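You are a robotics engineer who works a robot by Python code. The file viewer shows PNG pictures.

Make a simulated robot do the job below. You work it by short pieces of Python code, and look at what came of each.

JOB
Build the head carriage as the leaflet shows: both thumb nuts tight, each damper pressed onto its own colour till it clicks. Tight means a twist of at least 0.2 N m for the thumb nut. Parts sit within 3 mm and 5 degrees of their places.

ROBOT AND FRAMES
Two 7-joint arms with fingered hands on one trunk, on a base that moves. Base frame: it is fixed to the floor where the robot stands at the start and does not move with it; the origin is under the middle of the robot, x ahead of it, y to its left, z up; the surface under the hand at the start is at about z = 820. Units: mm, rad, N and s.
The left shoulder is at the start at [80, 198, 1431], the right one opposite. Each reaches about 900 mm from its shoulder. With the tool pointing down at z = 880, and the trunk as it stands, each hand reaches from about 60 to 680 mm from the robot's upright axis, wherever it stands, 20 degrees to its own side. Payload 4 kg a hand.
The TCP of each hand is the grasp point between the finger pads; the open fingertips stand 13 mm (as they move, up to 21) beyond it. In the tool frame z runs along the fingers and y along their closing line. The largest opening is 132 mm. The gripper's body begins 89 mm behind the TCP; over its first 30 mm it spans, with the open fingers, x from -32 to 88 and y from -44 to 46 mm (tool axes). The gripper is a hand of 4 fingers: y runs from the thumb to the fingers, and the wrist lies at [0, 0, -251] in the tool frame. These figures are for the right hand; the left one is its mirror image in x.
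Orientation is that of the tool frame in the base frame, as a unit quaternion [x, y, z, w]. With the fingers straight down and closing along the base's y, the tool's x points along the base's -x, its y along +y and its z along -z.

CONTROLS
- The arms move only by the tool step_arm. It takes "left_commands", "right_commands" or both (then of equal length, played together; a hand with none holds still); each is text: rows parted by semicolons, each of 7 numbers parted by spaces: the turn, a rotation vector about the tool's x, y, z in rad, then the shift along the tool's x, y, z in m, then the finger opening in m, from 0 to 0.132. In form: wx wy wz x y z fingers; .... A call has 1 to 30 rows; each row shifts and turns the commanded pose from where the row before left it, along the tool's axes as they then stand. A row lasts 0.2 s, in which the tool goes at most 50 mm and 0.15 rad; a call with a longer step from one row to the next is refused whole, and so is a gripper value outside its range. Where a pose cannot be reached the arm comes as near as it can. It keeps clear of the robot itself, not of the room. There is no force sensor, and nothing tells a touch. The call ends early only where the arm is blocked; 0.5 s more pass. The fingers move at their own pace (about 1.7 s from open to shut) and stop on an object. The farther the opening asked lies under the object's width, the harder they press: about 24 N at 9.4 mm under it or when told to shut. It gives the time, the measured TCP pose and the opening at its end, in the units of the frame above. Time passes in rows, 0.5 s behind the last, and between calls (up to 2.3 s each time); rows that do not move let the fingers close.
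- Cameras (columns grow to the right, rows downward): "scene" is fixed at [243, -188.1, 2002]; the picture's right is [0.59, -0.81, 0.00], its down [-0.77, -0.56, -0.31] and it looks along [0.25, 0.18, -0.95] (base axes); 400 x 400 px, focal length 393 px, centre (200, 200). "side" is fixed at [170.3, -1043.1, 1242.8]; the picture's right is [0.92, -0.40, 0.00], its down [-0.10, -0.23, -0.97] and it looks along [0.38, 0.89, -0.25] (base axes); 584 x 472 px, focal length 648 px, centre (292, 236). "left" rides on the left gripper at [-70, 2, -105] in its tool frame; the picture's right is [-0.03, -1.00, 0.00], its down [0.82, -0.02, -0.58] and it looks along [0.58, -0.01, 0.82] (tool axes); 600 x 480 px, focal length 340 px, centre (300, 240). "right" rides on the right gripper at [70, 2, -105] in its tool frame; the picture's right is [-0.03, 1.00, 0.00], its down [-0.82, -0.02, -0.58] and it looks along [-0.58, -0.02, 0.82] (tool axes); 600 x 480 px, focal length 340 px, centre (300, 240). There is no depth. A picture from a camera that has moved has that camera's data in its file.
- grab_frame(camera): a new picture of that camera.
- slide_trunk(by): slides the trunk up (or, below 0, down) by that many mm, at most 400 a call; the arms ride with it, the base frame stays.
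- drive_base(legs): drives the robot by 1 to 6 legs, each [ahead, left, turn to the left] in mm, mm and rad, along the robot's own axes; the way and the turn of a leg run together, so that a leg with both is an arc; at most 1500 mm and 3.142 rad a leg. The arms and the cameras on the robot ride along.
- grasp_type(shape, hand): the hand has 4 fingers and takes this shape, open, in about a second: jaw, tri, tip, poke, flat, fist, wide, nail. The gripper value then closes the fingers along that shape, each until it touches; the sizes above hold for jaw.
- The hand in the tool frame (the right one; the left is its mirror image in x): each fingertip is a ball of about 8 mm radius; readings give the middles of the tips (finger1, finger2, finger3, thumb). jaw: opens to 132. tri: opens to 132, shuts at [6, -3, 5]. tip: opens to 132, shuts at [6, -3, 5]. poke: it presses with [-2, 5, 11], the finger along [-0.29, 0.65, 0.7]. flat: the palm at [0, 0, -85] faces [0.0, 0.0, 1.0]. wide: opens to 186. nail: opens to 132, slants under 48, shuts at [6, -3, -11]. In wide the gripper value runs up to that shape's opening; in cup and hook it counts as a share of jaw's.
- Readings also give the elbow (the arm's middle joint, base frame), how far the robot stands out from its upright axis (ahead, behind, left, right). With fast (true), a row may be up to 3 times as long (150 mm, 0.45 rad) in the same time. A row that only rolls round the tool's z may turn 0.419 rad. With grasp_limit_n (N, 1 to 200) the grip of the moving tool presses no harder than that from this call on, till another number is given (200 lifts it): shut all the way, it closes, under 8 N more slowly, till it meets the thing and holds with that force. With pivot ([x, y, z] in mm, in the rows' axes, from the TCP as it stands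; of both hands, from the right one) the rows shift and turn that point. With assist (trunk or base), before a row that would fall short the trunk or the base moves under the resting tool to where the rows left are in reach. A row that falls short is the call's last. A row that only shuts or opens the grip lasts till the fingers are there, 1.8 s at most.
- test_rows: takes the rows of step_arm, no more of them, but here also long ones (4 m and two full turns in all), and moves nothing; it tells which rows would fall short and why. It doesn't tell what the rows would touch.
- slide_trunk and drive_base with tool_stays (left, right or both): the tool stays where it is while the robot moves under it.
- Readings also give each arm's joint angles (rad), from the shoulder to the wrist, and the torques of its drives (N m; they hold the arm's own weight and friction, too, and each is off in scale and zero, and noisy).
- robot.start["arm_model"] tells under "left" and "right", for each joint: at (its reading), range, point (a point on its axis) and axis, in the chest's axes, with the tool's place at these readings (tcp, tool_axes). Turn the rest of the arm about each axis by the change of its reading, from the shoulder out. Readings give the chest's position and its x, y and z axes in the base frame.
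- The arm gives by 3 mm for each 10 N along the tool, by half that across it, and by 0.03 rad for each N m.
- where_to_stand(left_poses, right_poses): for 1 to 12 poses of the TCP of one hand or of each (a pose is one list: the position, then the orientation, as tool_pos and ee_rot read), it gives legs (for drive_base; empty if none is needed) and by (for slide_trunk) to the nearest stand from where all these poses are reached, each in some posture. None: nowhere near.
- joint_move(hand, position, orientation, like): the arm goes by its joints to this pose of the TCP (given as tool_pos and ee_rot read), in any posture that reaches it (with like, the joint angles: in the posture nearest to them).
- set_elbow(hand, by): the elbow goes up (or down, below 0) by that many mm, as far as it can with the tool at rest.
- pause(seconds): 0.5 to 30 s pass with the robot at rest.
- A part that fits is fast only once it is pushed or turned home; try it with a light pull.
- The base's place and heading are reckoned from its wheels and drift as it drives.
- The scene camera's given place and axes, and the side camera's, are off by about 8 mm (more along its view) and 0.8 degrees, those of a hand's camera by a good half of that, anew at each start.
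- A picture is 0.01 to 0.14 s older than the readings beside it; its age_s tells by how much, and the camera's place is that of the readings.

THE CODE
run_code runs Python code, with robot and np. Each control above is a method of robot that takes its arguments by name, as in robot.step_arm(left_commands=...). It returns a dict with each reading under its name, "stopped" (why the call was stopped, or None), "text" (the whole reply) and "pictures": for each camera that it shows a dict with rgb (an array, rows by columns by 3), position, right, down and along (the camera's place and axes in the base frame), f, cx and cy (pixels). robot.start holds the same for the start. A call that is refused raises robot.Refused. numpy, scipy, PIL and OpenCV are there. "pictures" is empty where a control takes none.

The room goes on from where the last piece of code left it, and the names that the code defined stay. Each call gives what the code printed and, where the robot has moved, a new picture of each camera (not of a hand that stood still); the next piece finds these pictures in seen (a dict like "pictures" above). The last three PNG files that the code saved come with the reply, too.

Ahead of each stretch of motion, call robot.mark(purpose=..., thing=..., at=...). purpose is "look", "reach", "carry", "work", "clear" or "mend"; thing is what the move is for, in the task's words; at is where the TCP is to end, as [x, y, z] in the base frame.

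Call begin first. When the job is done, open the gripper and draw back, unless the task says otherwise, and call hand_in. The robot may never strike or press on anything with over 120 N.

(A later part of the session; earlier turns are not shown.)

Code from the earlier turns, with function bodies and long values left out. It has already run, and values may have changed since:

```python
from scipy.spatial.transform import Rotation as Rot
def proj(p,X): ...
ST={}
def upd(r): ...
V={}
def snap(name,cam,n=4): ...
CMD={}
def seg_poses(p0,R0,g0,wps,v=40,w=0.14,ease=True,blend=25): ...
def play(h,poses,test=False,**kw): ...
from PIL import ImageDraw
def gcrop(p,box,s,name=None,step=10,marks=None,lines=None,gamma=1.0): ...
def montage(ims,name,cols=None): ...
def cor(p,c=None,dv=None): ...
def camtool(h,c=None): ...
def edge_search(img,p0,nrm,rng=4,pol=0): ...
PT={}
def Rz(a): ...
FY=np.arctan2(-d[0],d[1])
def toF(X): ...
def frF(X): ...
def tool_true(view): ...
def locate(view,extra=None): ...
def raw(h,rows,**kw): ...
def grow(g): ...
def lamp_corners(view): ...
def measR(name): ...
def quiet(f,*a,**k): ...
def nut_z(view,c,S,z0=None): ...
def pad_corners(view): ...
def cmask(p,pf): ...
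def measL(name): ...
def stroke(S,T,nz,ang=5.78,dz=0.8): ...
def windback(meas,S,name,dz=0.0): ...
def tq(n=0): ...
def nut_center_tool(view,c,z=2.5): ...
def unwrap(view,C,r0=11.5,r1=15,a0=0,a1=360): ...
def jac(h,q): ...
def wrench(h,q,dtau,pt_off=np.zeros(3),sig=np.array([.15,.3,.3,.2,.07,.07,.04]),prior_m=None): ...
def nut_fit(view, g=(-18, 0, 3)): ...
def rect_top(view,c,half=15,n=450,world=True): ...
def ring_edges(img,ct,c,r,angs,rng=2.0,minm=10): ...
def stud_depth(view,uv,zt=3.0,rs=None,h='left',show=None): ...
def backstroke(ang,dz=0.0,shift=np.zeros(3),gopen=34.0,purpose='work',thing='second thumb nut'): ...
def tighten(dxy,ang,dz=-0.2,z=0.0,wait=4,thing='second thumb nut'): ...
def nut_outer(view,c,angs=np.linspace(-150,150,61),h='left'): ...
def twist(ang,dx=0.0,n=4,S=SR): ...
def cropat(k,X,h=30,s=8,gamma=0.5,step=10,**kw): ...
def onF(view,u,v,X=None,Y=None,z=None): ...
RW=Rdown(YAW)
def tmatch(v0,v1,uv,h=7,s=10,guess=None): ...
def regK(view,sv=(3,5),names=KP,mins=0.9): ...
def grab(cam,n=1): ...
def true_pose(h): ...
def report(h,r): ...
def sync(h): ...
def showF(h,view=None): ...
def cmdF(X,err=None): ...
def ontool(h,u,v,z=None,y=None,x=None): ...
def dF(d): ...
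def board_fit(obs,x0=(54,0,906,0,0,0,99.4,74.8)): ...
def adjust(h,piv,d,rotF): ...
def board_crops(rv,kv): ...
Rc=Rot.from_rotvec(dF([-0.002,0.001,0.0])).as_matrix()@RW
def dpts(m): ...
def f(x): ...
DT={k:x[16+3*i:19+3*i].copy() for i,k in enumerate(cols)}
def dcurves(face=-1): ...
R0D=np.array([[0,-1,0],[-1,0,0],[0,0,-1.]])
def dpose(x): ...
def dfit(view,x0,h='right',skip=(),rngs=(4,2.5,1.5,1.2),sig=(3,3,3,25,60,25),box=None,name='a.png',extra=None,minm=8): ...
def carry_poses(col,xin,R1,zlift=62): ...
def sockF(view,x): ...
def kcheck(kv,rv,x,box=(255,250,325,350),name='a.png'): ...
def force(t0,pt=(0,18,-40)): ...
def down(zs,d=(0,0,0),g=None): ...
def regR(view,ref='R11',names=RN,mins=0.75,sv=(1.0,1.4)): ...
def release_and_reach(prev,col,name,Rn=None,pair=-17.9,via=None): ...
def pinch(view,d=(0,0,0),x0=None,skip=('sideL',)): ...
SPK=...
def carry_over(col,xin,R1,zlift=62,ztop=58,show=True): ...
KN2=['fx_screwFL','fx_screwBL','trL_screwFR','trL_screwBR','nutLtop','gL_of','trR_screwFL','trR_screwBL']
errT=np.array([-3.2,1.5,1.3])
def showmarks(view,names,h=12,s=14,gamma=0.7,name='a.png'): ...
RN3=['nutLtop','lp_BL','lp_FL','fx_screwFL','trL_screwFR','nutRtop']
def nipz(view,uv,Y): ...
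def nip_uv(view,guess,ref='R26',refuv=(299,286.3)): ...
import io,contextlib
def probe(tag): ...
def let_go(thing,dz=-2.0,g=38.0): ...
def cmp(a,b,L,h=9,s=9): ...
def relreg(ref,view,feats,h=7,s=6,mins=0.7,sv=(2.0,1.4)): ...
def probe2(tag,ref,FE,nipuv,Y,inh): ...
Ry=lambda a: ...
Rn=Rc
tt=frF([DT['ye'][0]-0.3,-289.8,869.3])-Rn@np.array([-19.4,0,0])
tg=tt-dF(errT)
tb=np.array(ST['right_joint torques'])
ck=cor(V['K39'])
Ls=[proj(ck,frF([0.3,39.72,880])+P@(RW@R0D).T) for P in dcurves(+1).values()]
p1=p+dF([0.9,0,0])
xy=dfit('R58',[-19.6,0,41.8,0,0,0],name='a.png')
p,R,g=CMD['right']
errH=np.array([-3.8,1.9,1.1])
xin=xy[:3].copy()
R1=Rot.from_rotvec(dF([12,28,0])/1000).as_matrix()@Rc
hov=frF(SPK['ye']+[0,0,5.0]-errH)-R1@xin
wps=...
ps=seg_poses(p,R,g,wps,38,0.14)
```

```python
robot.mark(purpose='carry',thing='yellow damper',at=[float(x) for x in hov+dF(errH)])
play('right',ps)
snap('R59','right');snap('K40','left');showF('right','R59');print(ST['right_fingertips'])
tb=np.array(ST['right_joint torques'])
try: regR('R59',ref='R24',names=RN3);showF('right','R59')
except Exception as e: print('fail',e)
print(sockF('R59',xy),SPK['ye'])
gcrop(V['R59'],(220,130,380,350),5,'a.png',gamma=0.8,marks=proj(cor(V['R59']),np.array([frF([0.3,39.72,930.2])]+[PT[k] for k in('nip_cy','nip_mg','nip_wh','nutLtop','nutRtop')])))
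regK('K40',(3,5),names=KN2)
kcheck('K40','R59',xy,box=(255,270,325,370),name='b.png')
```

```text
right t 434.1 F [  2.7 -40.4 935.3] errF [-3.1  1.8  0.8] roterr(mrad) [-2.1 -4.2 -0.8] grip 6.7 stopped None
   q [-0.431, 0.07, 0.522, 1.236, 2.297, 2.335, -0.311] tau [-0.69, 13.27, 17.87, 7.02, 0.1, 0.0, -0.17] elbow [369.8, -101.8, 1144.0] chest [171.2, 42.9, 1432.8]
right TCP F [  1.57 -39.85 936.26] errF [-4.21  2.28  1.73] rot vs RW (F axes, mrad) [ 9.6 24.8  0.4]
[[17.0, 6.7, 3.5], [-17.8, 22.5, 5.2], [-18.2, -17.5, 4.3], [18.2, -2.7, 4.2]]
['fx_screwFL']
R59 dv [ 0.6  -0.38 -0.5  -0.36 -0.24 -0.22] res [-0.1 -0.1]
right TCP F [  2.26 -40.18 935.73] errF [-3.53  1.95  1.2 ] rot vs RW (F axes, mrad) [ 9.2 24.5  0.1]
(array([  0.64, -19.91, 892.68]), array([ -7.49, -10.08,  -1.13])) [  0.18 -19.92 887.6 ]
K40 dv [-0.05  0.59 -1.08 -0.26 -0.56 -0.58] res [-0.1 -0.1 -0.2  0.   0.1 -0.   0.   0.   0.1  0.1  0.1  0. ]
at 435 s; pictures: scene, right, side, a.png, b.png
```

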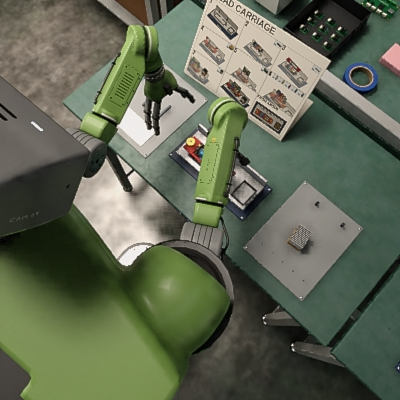

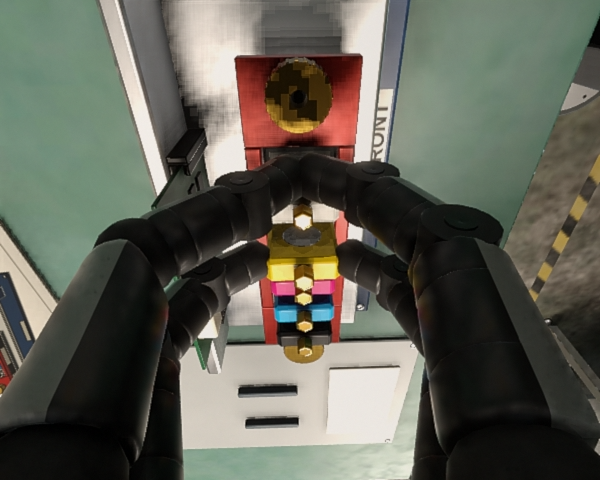

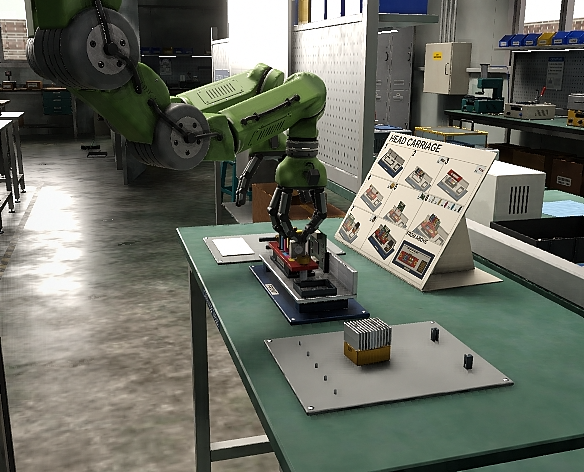

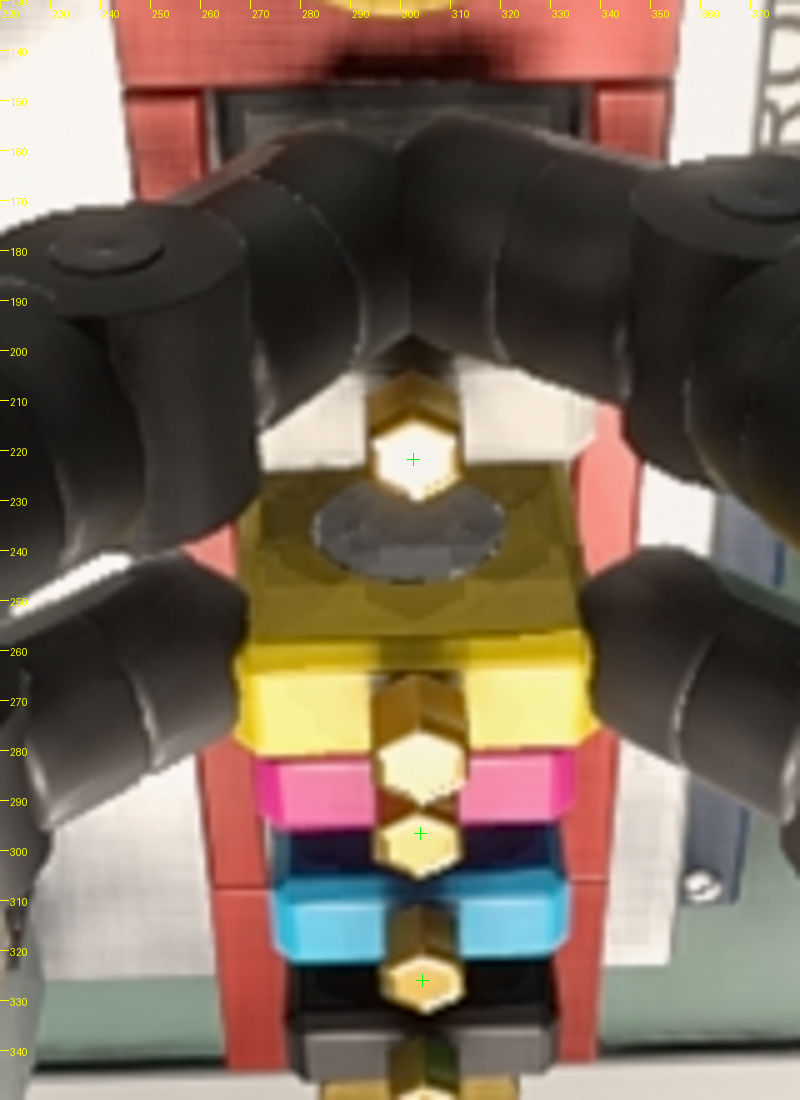

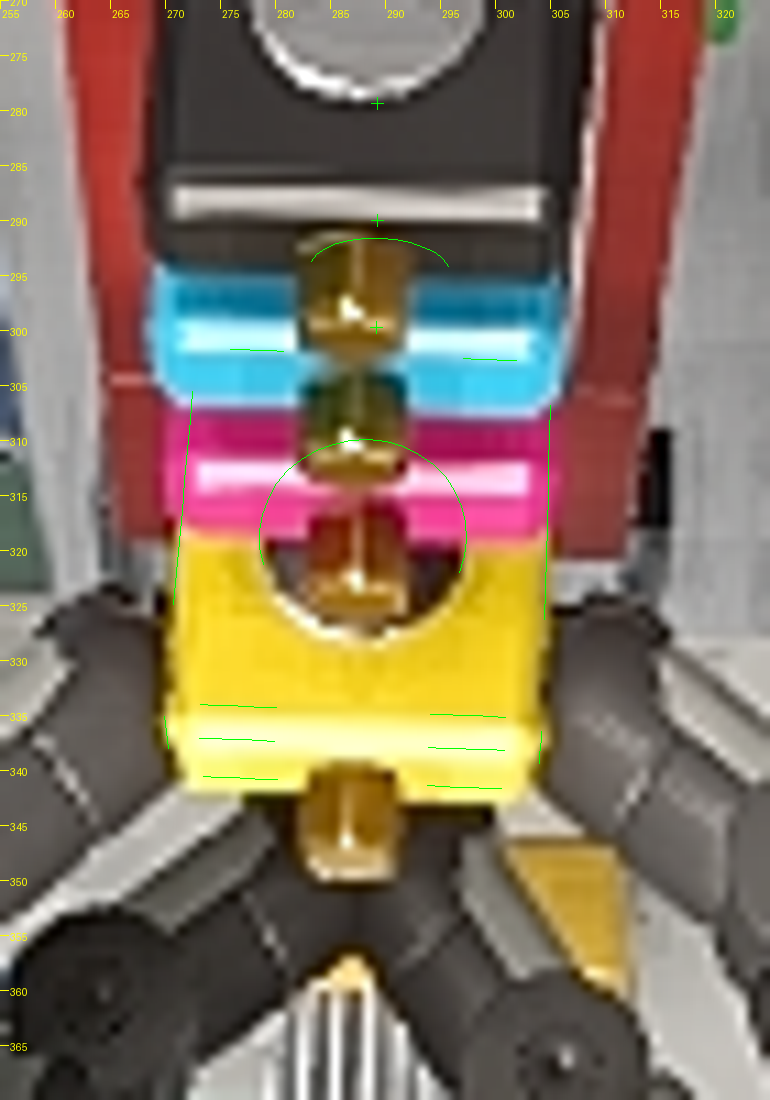

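```python
ck=cor(V['K40']);img=V['K40']['rgb'].astype(float)
def edgeoff(view,A,B,n=8,rng=2.5):
    c=cor(V[view]);img=V[view]['rgb'].astype(float);uv=proj(c,np.linspace(A,B,n));d=uv[-1]-uv[0];nn=np.array([-d[1],d[0]]);nn/=np.linalg.norm(nn)
    if abs(nn[1])>abs(nn[0]): nn*=np.sign(nn[1])
    else: nn*=np.sign(nn[0])
    e=[edge_search(img,p_,nn,rng,0) for p_ in uv];o=[(a-p_)@nn for (a,b),p_ in zip(e,uv)]
    return np.round(np.median(o),2)
for k in ['bk','cy','mg']:
    Y=SPK[k][1]-4.0
    print(k,'far top edge',[edgeoff('K40',frF([0.25+a,Y,923.53]),frF([0.25+b,Y,923.53])) for a,b in((-12,-6),(6,12))])
T,Rt=tool_true('R59');o,Rd=dpose(xy);W=lambda v:T+Rt@(o+Rd@np.array(v))
print('ye',[edgeoff('K40',W([a,-4,43.53]),W([b,-4,43.53])) for a,b in((-12,-6),(6,12))],toF(W([0,-4,43.53])))
# right view: top edges of the seated ones
for k in ['wh','mg','cy','bk']:
    Y=SPK[k][1]+4.0
    print(k,'R far top edge',[edgeoff('R59',frF([0.25+a,Y,923.53]),frF([0.25+b,Y,923.53])) for a,b in((-11,-6),(6,11))],'sides',[edgeoff('R59',frF([0.25+a,Y-7,921.6]),frF([0.25+a,Y-1,921.6])) for a in(14.82,-14.82)])
print('ye R',[edgeoff('R59',W([a,4,43.53]),W([b,4,43.53])) for a,b in((-12,-6),(6,12))])
cr=cor(V['R59'])
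Ls=[]
for k in ['wh','mg','cy','bk']:
    Ls+=[proj(cr,frF([0.25,SPK[k][1],880])+P@(RW@R0D).T) for n,P in dcurves(-1).items() if n[:2] in('tf','to','tn')]
Ls+=[proj(cr,T+(o+P@Rd.T)@Rt.T) for P in dcurves(-1).values()]
gcrop(V['R59'],(255,195,355,355),7,'a.png',gamma=0.8,lines=Ls,marks=proj(cr,np.array([frF([0.3,39.72,930.2])]+[PT[k] for k in('nip_cy','nip_mg','nip_wh')])))
gcrop(V['R59'],(225,45,375,155),7,'b.png',gamma=0.7,marks=proj(cr,np.array([PT['nutRtop']])))
```

```text
bk far top edge [np.float64(2.87), np.float64(2.9)]
cy far top edge [np.float64(-0.42), np.float64(-0.16)]
mg far top edge [np.float64(-0.91), np.float64(0.78)]
ye [np.float64(1.25), np.float64(1.46)] [  0.2  -23.58 936.24]
wh R far top edge [np.float64(1.37), np.float64(1.73)] sides [np.float64(-2.13), np.float64(0.38)]
mg R far top edge [np.float64(2.26), np.float64(2.23)] sides [np.float64(-0.52), np.float64(-0.5)]
cy R far top edge [np.float64(0.79), np.float64(0.74)] sides [np.float64(-0.36), np.float64(0.51)]
bk R far top edge [np.float64(-0.01), np.float64(0.21)] sides [np.float64(0.17), np.float64(-0.13)]
ye R [np.float64(0.2), np.float64(0.22)]
at 435 s; pictures: a.png, b.png
```

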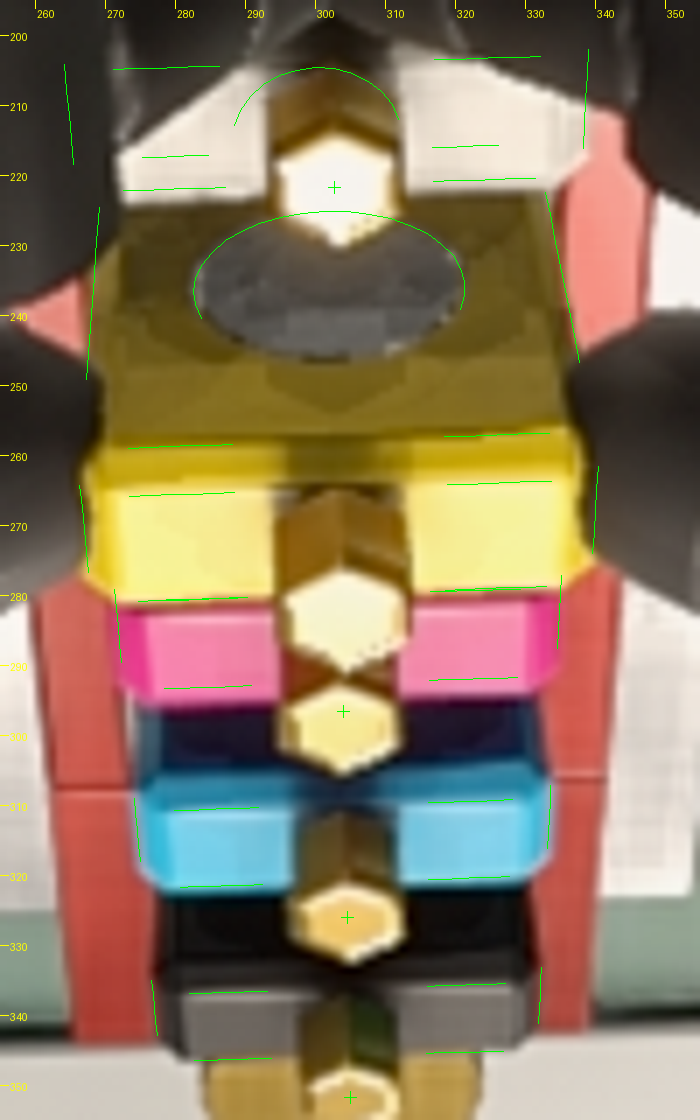

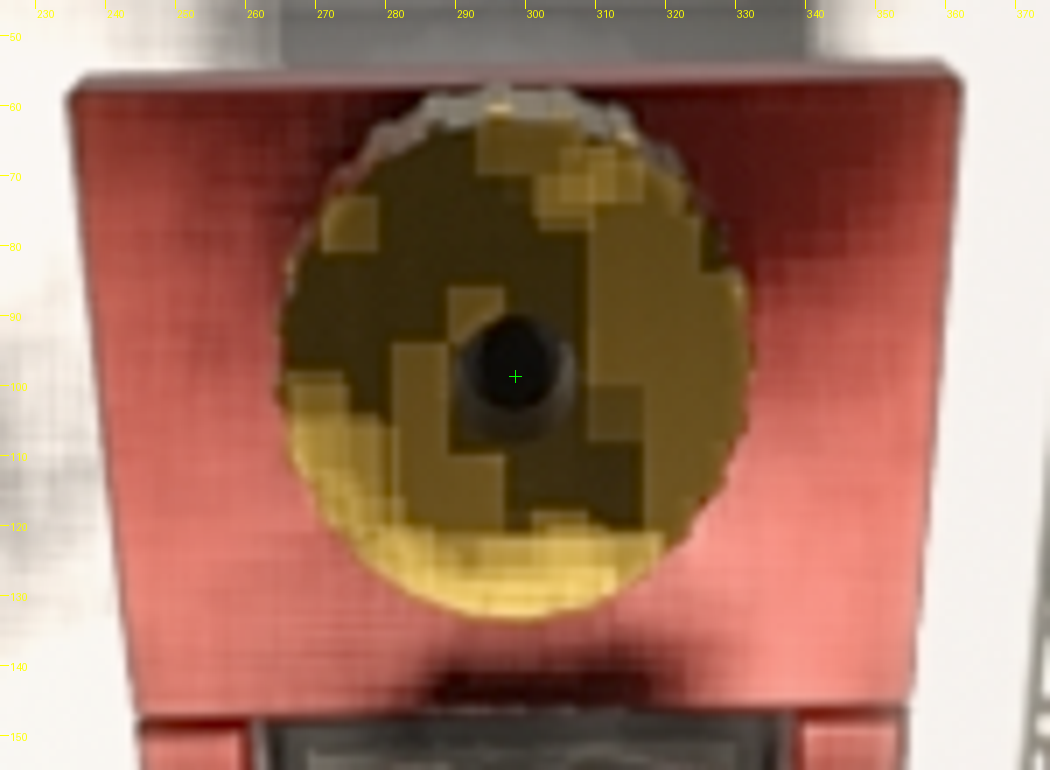

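```python
ks=['K23','Ka','K24','K25','K26','K28','K31','K32','K39','K40']
ims=[]
for k in ks:
    try: regK(k,(3,5),names=KN2)
    except Exception as e: print(k,'fail');continue
    ck=cor(V[k]);c=proj(ck,PT['nip_mg']);u,v=int(round(c[0])),int(round(c[1]))
    Ls=[proj(ck,np.array([frF([a,SPK[n][1]-4,923.53]) for a in(-16,16)])) for n in('bk','cy','mg','wh')]
    im=gcrop(V[k],(u-22,v-30,u+22,v+22),8,step=0,lines=Ls,marks=proj(ck,np.array([frF([0.3,39.72,930.2]),PT['nip_cy'],PT['nip_mg'],PT['nip_wh']])),gamma=0.8);ImageDraw.Draw(im).text((4,4),k,fill=(255,255,0));ims.append(im)
montage(ims,'a.png',5)
ims=[]
for k in ['R36','R41','R42','R43','R44','R47']:
    cr=cor(V[k]);c=proj(cr,PT['nip_mg']);u,v=int(round(c[0])),int(round(c[1]))
    Ls=[proj(cr,frF([0.25,SPK['mg'][1],880])+P@(RW@R0D).T) for n,P in dcurves(-1).items()]
    im=gcrop(V[k],(u-55,v-75,u+55,v+25),5,step=0,lines=Ls,marks=[c],gamma=0.7);ImageDraw.Draw(im).text((4,4),k,fill=(255,255,0));ims.append(im)
montage(ims,'b.png',3)
```

```text
K23 dv [ 0.06  0.45 -1.92 -1.9  -1.61 -1.03] res [-0.  -0.  -0.   0.1  0.1  0.   0.  -0.1 -0.1 -0.  -0.1  0.1]
Ka dv [ 0.06  0.46 -1.92 -1.91 -1.61 -1.02] res [-0.  -0.  -0.   0.1  0.1  0.   0.  -0.1 -0.1 -0.  -0.1  0.1]
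K24 dv [ 0.17  0.21 -2.1  -2.19 -1.21 -1.65] res [-0.1 -0.2  0.2 -0.1 -0.1  0.1  0.   0.   0.1  0.1]
K25 dv [ 0.4   0.22 -2.06 -2.11 -0.52 -2.2 ] res [ 0.  -0.   0.1 -0.1 -0.1 -0.1 -0.2  0.2  0.1  0.   0.2  0.1]
K26 dv [-0.31  0.09 -2.05 -2.   -2.12 -0.84] res [-0.2 -0.3 -0.3  0.1  0.2  0.   0.1 -0.   0.1  0.1 -0.   0.1]
K28 dv [ 0.69  0.22 -1.45 -0.11 -1.76 -0.13] res [-0.1 -0.1  0.1 -0.1 -0.1  0.2 -0.   0.1  0.2  0. ]
K31 dv [ 0.15  0.13 -1.36  0.06 -2.88  1.16] res [ 0.1 -0.1 -0.1  0.1  0.   0.  -0.1 -0.   0.1 -0. ]
K32 dv [-0.07  0.71 -1.63 -1.58 -0.83 -0.87] res [-0.  -0.   0.1  0.1 -0.  -0.  -0.  -0.1  0.   0.1]
K39 dv [ 0.29  0.65 -1.73 -1.56 -1.17 -0.45] res [ 0.  -0.   0.  -0.  -0.   0.  -0.  -0.1  0.   0.1]
K40 dv [-0.05  0.59 -1.08 -0.26 -0.56 -0.58] res [-0.1 -0.1 -0.2  0.   0.1 -0.   0.   0.   0.1  0.1  0.1  0. ]
at 435 s; pictures: a.png, b.png
```

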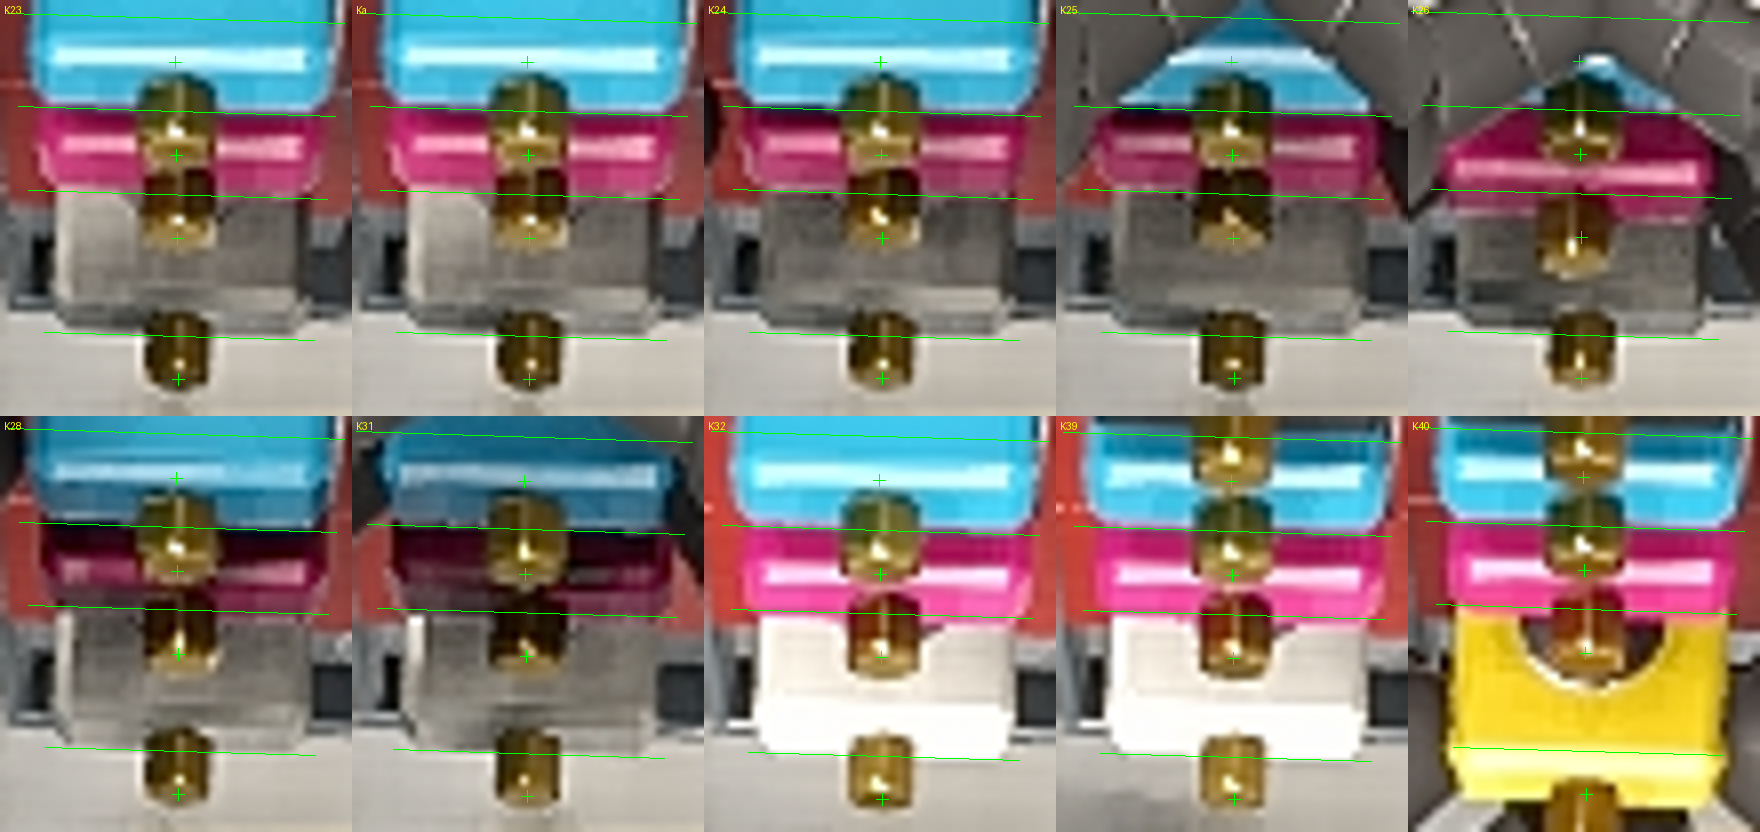

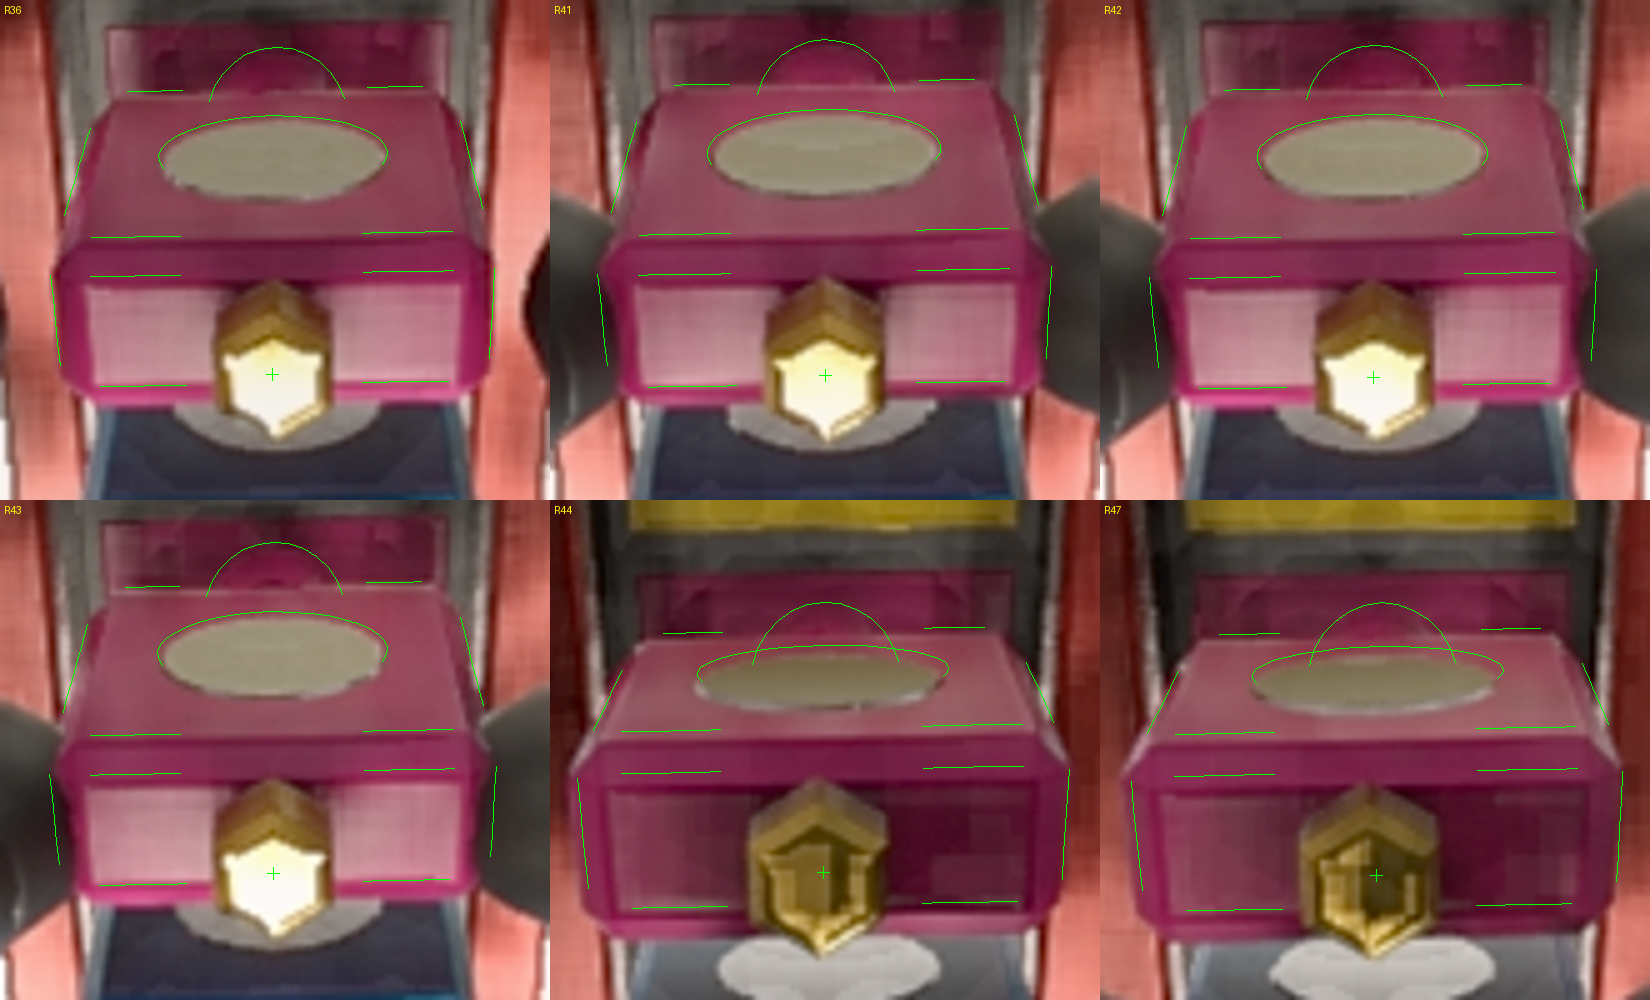

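```python
ct=camtool('right')
for k in ['R26','R29','R32','R33','R34']:
    try:
        T,R=tool_true(k);print(k,toF(T).round(2),'dv' in V[k],'white socket in tool if seated',(R.T@(frF([0.1,-39.8,880])-T)).round(2),end=' ')
        dfit(k,[-17.6,0.5,41.5,0,0,0],name=None)
    except Exception as e: print(k,e)
print(proj(ct,np.array([[-17.6,0,-8.7],[-18.6,0,-8.7],[-17.6,0,-7.7],[-20.7,2.3,-7.0]])).round(1))
ims=[gcrop(V[k],(255,195,345,300),6,gamma=0.8) for k in('R33','R57','R58')]
montage(ims,'a.png')
montage([gcrop(V[k],(275,15,315,155),7,gamma=0.8,marks=proj(cor(V[k]),np.array([frF([DT[n][0],DT[n][1],z]) for n in('bk','wh') for z in(826.3,832.3)]))) for k in('R57','R58')]+[gcrop(V['R49'],(280,205,320,345),7,gamma=0.8,marks=proj(cor(V['R49']),np.array([frF([DT[n][0],DT[n][1],z]) for n in('cy','wh','mg') for z in(826.3,832.3)])))],'b.png')
```

```text
R26 [  0.27 -58.29 919.3 ] True white socket in tool if seated [-18.15   0.41  39.46] R26 socket [-16.64   0.43  37.93] rot [-7.2 15.5 -3.4] sd [0.2 0.1 0.4 3.6 4.4 6.8] top [-17.32   0.11  -5.59] {'botL': 0.1, 'botR': 0.7, 'sideL': 0.3, 'sideR': -1.1, 'ftL': 0.3, 'ftR': 0.2, 'tnL': -0.7, 'tnR': -1.0, 'tfL': 0.0, 'tfR': 0.2, 'topL': -0.1, 'topR': -0.1, 'disc': -0.1, 'sock': -0.1}
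R29 [ -0.27 -58.72 935.32] True white socket in tool if seated [-19.03  -0.42  55.28] R29 socket [-17.9    0.55  40.83] rot [-15.8   9.   -7.4] sd [0.3 0.2 0.6 6.4 5.4 7.3] top [-18.29  -0.13  -2.69] {'botL': -0.2, 'botR': -0.1, 'sideL': -0.0, 'sideR': -0.3, 'ftL': 0.3, 'ftR': 0.0, 'tnL': -0.8, 'tnR': -0.2, 'tfL': 0.3, 'tfR': 0.7, 'topL': -0.5, 'topR': 0.3, 'disc': -0.1, 'sock': 1.0}
R32 [  0.77 -58.13 918.92] True white socket in tool if seated [-17.93   0.94  39.1 ] R32 socket [-18.     1.17  37.93] rot [-12.7 -78.1  -3.4] sd [0.3 0.2 0.6 6.5 5.4 8.4] top [-14.6    0.61  -5.46] {'botL': 0.0, 'botR': -0.3, 'sideL': 0.6, 'sideR': 0.3, 'tnL': -0.1, 'tnR': -0.3, 'topL': 0.1, 'topR': -0.2, 'disc': -0.9, 'sock': -1.7}
R33 [  0.7  -58.31 921.27] True white socket in tool if seated [-18.75   0.6   41.16] R33 socket [-17.78   0.56  40.46] rot [-3.8  4.2  0.9] sd [0.3 0.1 0.5 4.2 4.6 6.8] top [-17.97   0.4   -3.07] {'botL': 0.2, 'botR': 0.6, 'sideL': 0.3, 'sideR': -0.6, 'ftL': 0.3, 'ftR': 0.1, 'tnL': -0.8, 'tnR': -0.2, 'tfL': 0.1, 'tfR': 0.7, 'topL': -0.7, 'topR': 0.4, 'disc': 0.0, 'sock': 0.0}
R34 [  1.68 -58.12 922.33] True white socket in tool if seated [-18.35   0.29  42.35] R34 socket [-17.36   0.56  39.82] rot [-1.   9.1 -3.3] sd [0.2 0.1 0.4 4.6 4.1 6.3] top [-17.75   0.52  -3.71] {'botL': 0.0, 'botR': 0.2, 'sideL': -0.1, 'sideR': -1.0, 'ftL': 0.2, 'ftR': 0.0, 'tnL': -0.7, 'tnR': -0.4, 'tfL': 0.4, 'tfR': 0.1, 'topL': -0.1, 'topR': 0.6, 'disc': -0.1, 'sock': -0.1}
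[[298.3 281.2]
 [298.4 283.1]
 [298.4 279.4]
 [304.5 284.1]]
at 435 s; pictures: a.png, b.png
```

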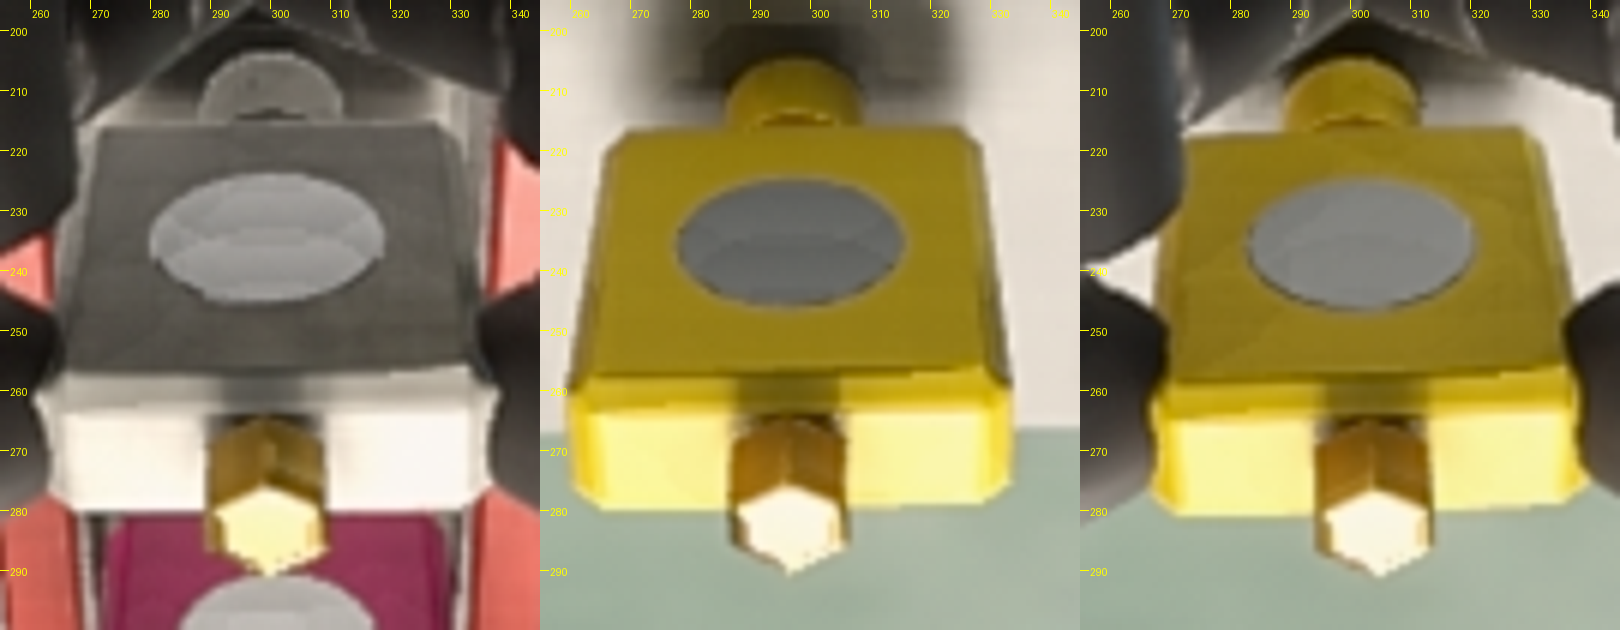

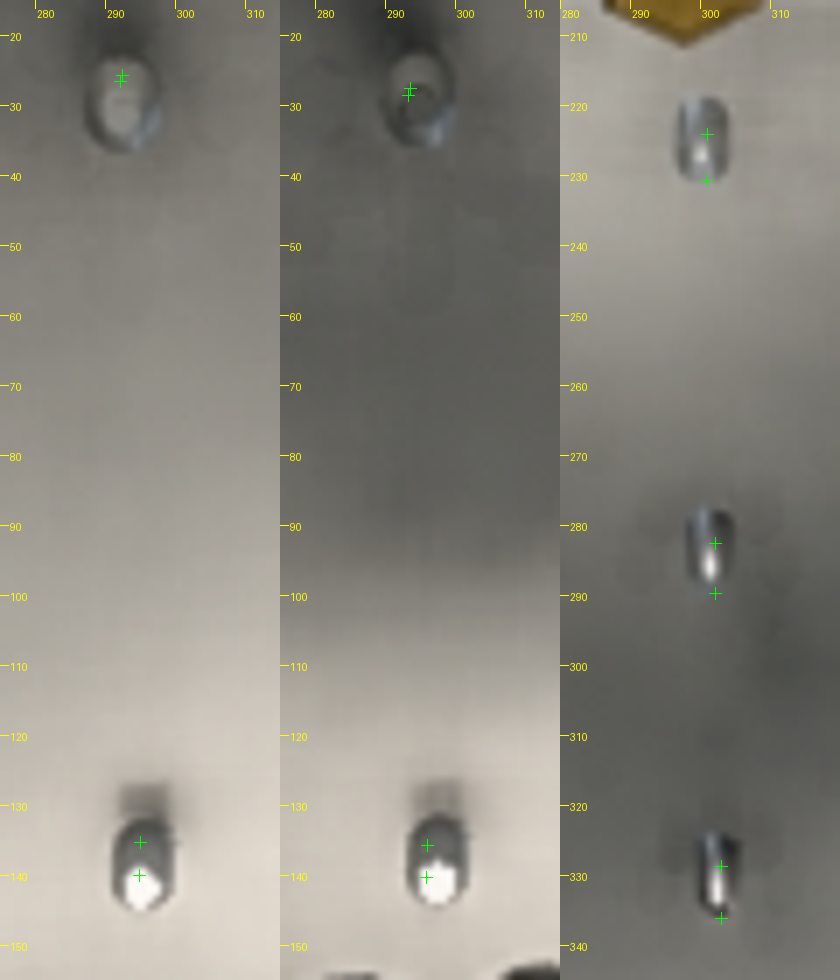

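```python
def tau_avg(n=4):
    a=[]
    for i in range(n):
        r=robot.grab_frame(camera='scene')
        if 'right_joint torques' in r: a.append(r['right_joint torques'])
    return a
print(tau_avg(2))
robot.mark(purpose='work',thing='yellow damper',at=[float(x) for x in frF([1.8,-40,923.3])])
down([1.2,3.5,6.5,9.0],d=(-0.45,0.2,0))
FE6=[(298.6,98.7,901.8),(302.5,222,930.2),(304.5,327,930.2),(360.5,307,833),(237,58,894),(360,55,894),(245,147,894),(353,145,894),(240,391,832),(297,390,832),(330,368,829),(388,441,826.3),(247,422,832),(384,97,833)]
snap('R60','right');snap('K41','left');F=force(tb)
relreg('R59','R60',FE6);showF('right','R60');print(sockF('R60',xy))
cmp('R59','R60',[('nip',(304,281)),('tl',(272,262)),('tr',(333,260))],8,5)
gcrop(V['R60'],(220,130,380,350),5,'a.png',gamma=0.8)
```

```text
[]
right t 438.0 F [  2.5 -39.5 927.1] errF [-2.8  2.4  1.6] roterr(mrad) [-2.1 -4.2 -0.8] grip 6.7 stopped None
   q [-0.433, 0.077, 0.496, 1.23, 2.323, 2.295, -0.283] tau [-0.4, 13.5, 17.72, 7.32, 0.13, 0.02, -0.17] elbow [368.8, -98.5, 1143.2] chest [171.2, 42.9, 1432.9]
force on the world (F axes) [ 0.1 -0.5  0.6] moments [ 0.12  0.05 -0.  ]
['tmp0', 'tmp1', 'tmp2', 'tmp3', 'tmp4', 'tmp5', 'tmp6', 'tmp7', 'tmp8', 'tmp9', 'tmp10', 'tmp11', 'tmp12', 'tmp13']
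R60 dv [ 0.77 -0.96  0.53  0.51 -1.1  -0.48] res [ 0.4 -1.4  0.1 -0.   0.1 -0.  -0.1  0.  -0.   0.   0.1  0.2 -0.1  0.3 -0.2  0.2  0.1  0.   0.   0.2 -0.  -0.1 -0.  -0.1 -0.2  0.2 -0.3 -0.1]
right TCP F [  2.12 -39.66 926.88] errF [-3.22  2.27  1.35] rot vs RW (F axes, mrad) [ 9.3 24.4  1. ]
(array([  0.49, -19.38, 883.82]), array([ -7.37, -10.16,  -0.3 ]))
nip [ 0.18 -0.11] 0.99 | tl [ 0.21 -0.11] 1.0 | tr [ 0.17 -0.09] 1.0 |
at 439 s; pictures: scene, right, side, a.png
```

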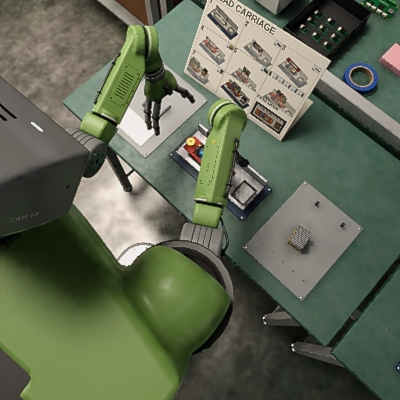

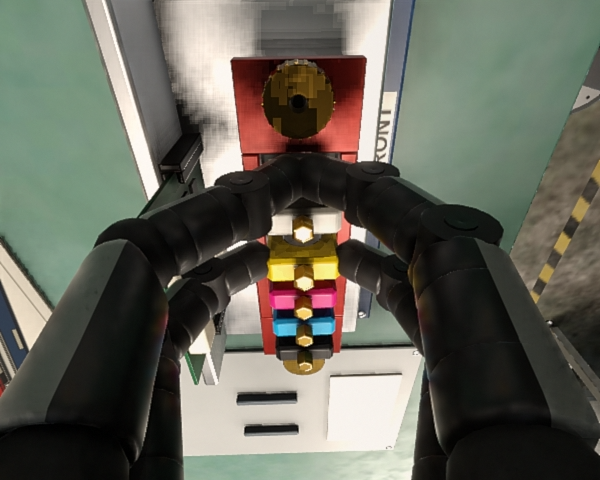

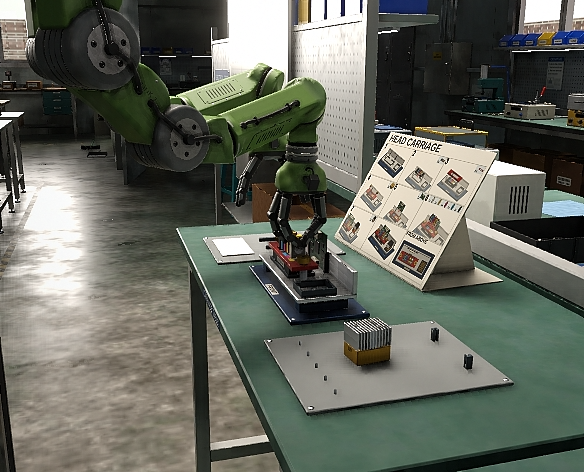

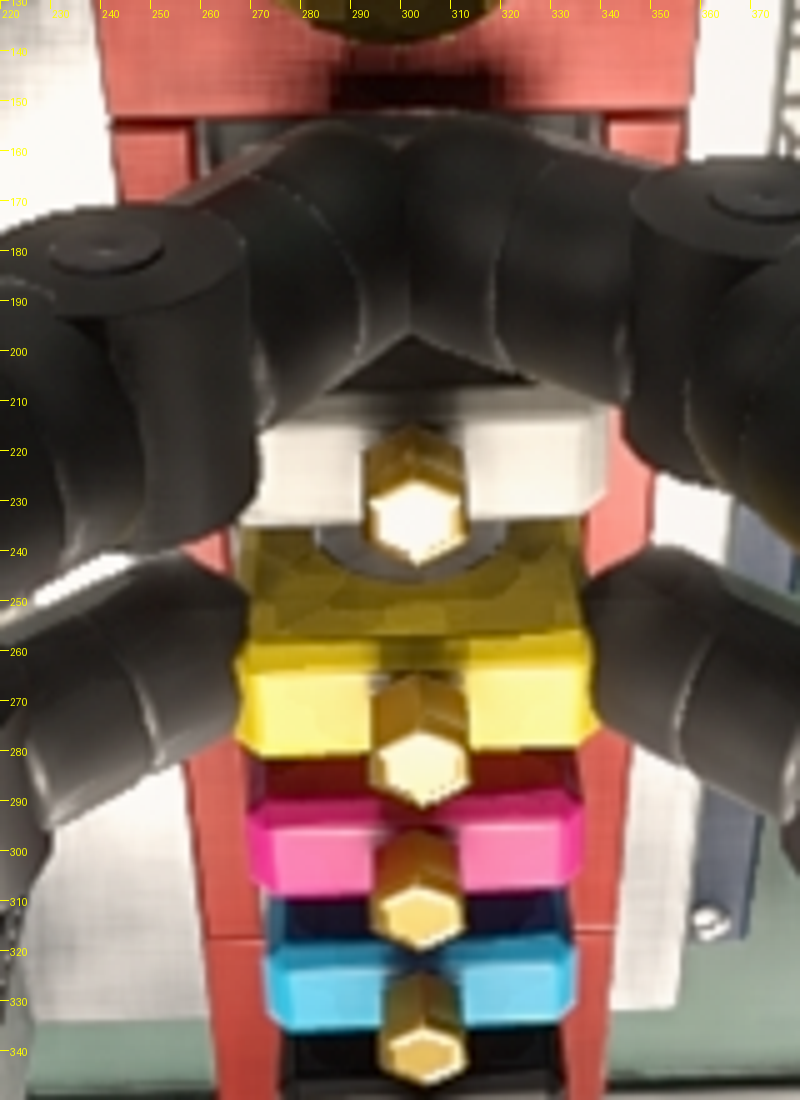

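```python
tb=(tb+np.array(ST['right_joint torques']))/2
print(CMD['right'][0][2])
FE7=[(float(u),float(v),z) for (u,v),z in [(proj(cor(V['R60']),frF(onF('R59',a,b,z=z))),z) for a,b,z in FE6]]
down([2.5,5.5,8.5,11.5,13,13],d=(-0.1,-0.1,0))
probe2('R61','R60',FE7,(304.2,281),-19.92,('R60',(304.2,281)));print(ST['right_fingertips'])
def kshow(k,name=None,cen='mg'):
    with contextlib.redirect_stdout(io.StringIO()): regK(k,(3,5),names=KN2)
    ck=cor(V[k]);c=proj(ck,frF([0.2,SPK[cen][1],930.2]));u,v=int(round(c[0])),int(round(c[1]))
    Ls=[proj(ck,np.array([frF([a,SPK[n][1]-4,923.53]) for a in(-16,16)])) for n in SPK]
    im=gcrop(V[k],(u-26,v-38,u+26,v+28),12,step=0,lines=Ls,marks=proj(ck,np.array([frF([0.2,SPK[n][1],930.2]) for n in SPK])),gamma=0.8);ImageDraw.Draw(im).text((4,4),k,fill=(255,255,0))
    if name: im.save(name)
    return im
snap('K42','left');montage([kshow('K41'),kshow('K42')],'a.png')
```

```text
925.5299198825898
right t 442.4 F [  1.2 -39.3 922.3] errF [-4.1  2.8  9.8] roterr(mrad) [  8.3 -19.    0.4] grip 6.7 stopped None
   q [-0.429, 0.08, 0.469, 1.239, 2.361, 2.244, -0.255] tau [-1.12, 8.39, 10.71, 3.7, 0.12, -1.08, -0.07] elbow [366.5, -102.5, 1140.6] chest [166.7, 42.4, 1433.9]
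cmd 912.53 tcp 921.29 nipple z 929.63 (ref 933.32) F [  4.8   4.8 -19.6] in hand [1.3  1.44] TCP F [  1.8 -38.8 921.3]
[[17.0, 6.7, 3.5], [-18.6, 22.2, 4.1], [-18.1, -16.5, 3.5], [18.2, -2.7, 4.2]]
at 443 s; pictures: scene, right, side, a.png
```

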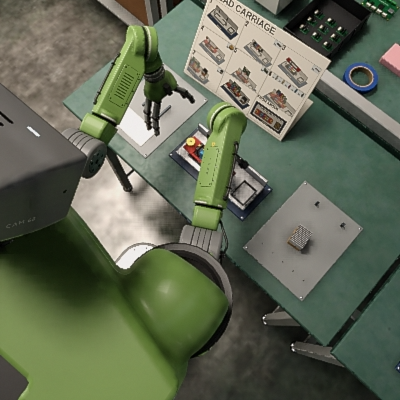

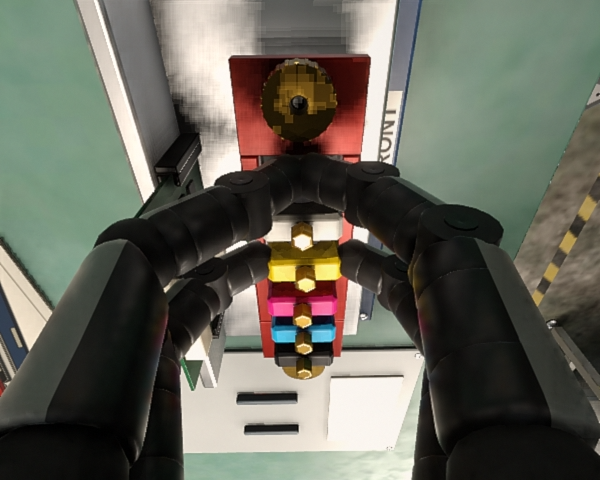

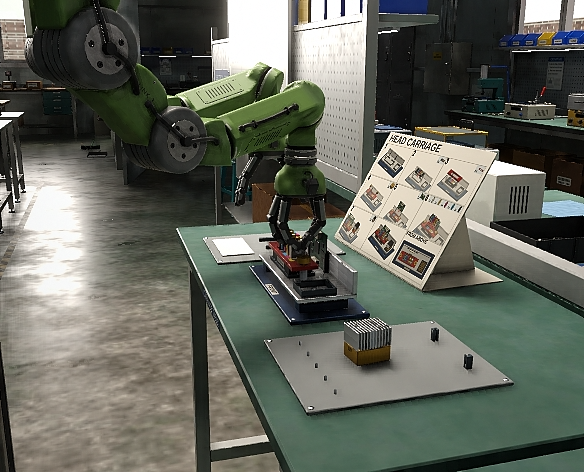

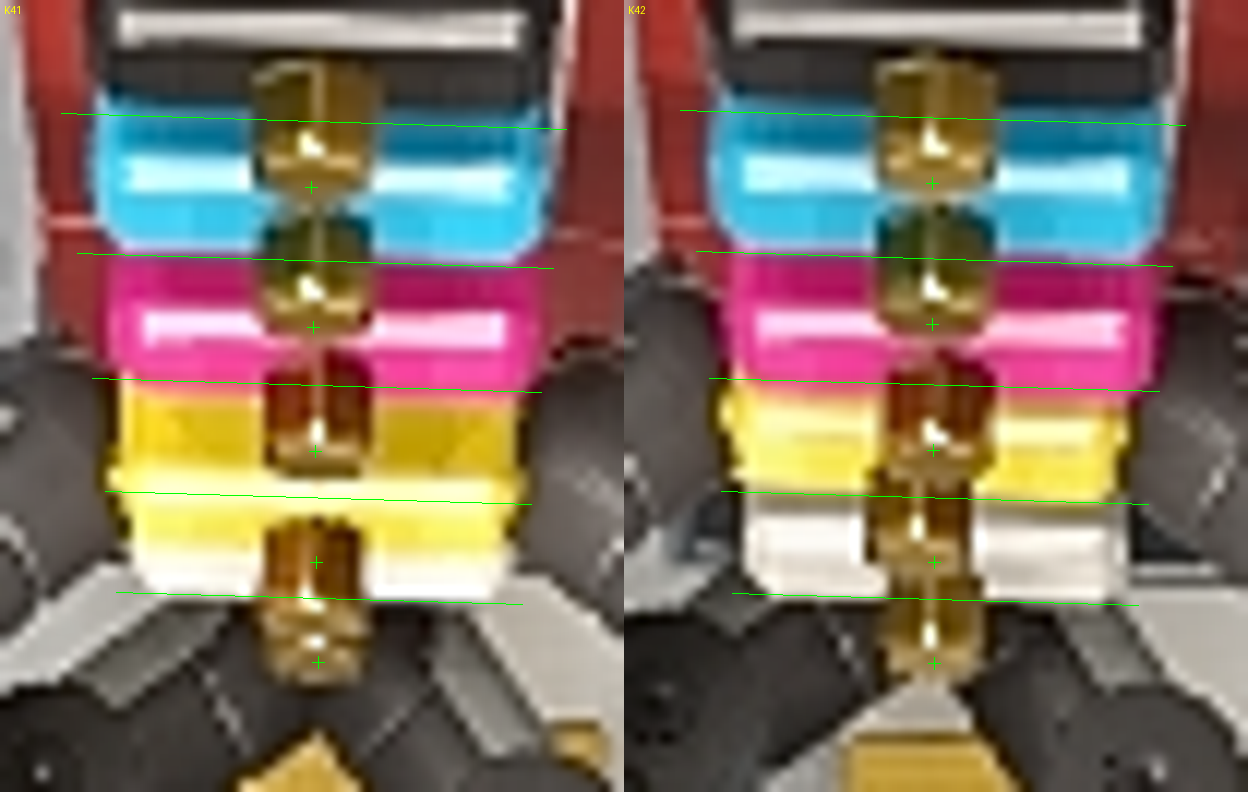

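```python
tpress=np.array(ST['right_joint torques'])
def fz_ratio(Fp=20.0):
    a=(tpress-tb)[1:4];b=(np.array(ST['right_joint torques'])-tb)[1:4];print('pull by ratio %.1f N'%(-Fp*(a@b)/(a@a)),b.round(2))
down([-3,-6.5,-8.7,-9.4,-9.4,-9.4])
probe2('R62','R60',FE7,(304.2,281),-19.92,('R60',(304.2,281)));fz_ratio()
snap('K43','left');kshow('K43','a.png')
```

```text
right t 446.4 F [  0.3 -38.9 923.8] errF [-4.9  3.2  1.9] roterr(mrad) [-0.6 -2.9  3.5] grip 6.7 stopped None
   q [-0.431, 0.079, 0.483, 1.232, 2.339, 2.274, -0.272] tau [0.28, 14.43, 17.96, 5.93, -0.54, -0.22, -0.19] elbow [368.6, -100.8, 1143.2] chest [171.7, 43.0, 1432.8]
cmd 921.93 tcp 922.35 nipple z 929.50 (ref 933.32) F [ 1.6 -1.3 -0.3] in hand [0.91 0.18] TCP F [  1.5 -39.1 922.4]
pull by ratio 0.5 N [ 1.04  0.16 -1.24]
at 447 s; pictures: scene, side, a.png
```

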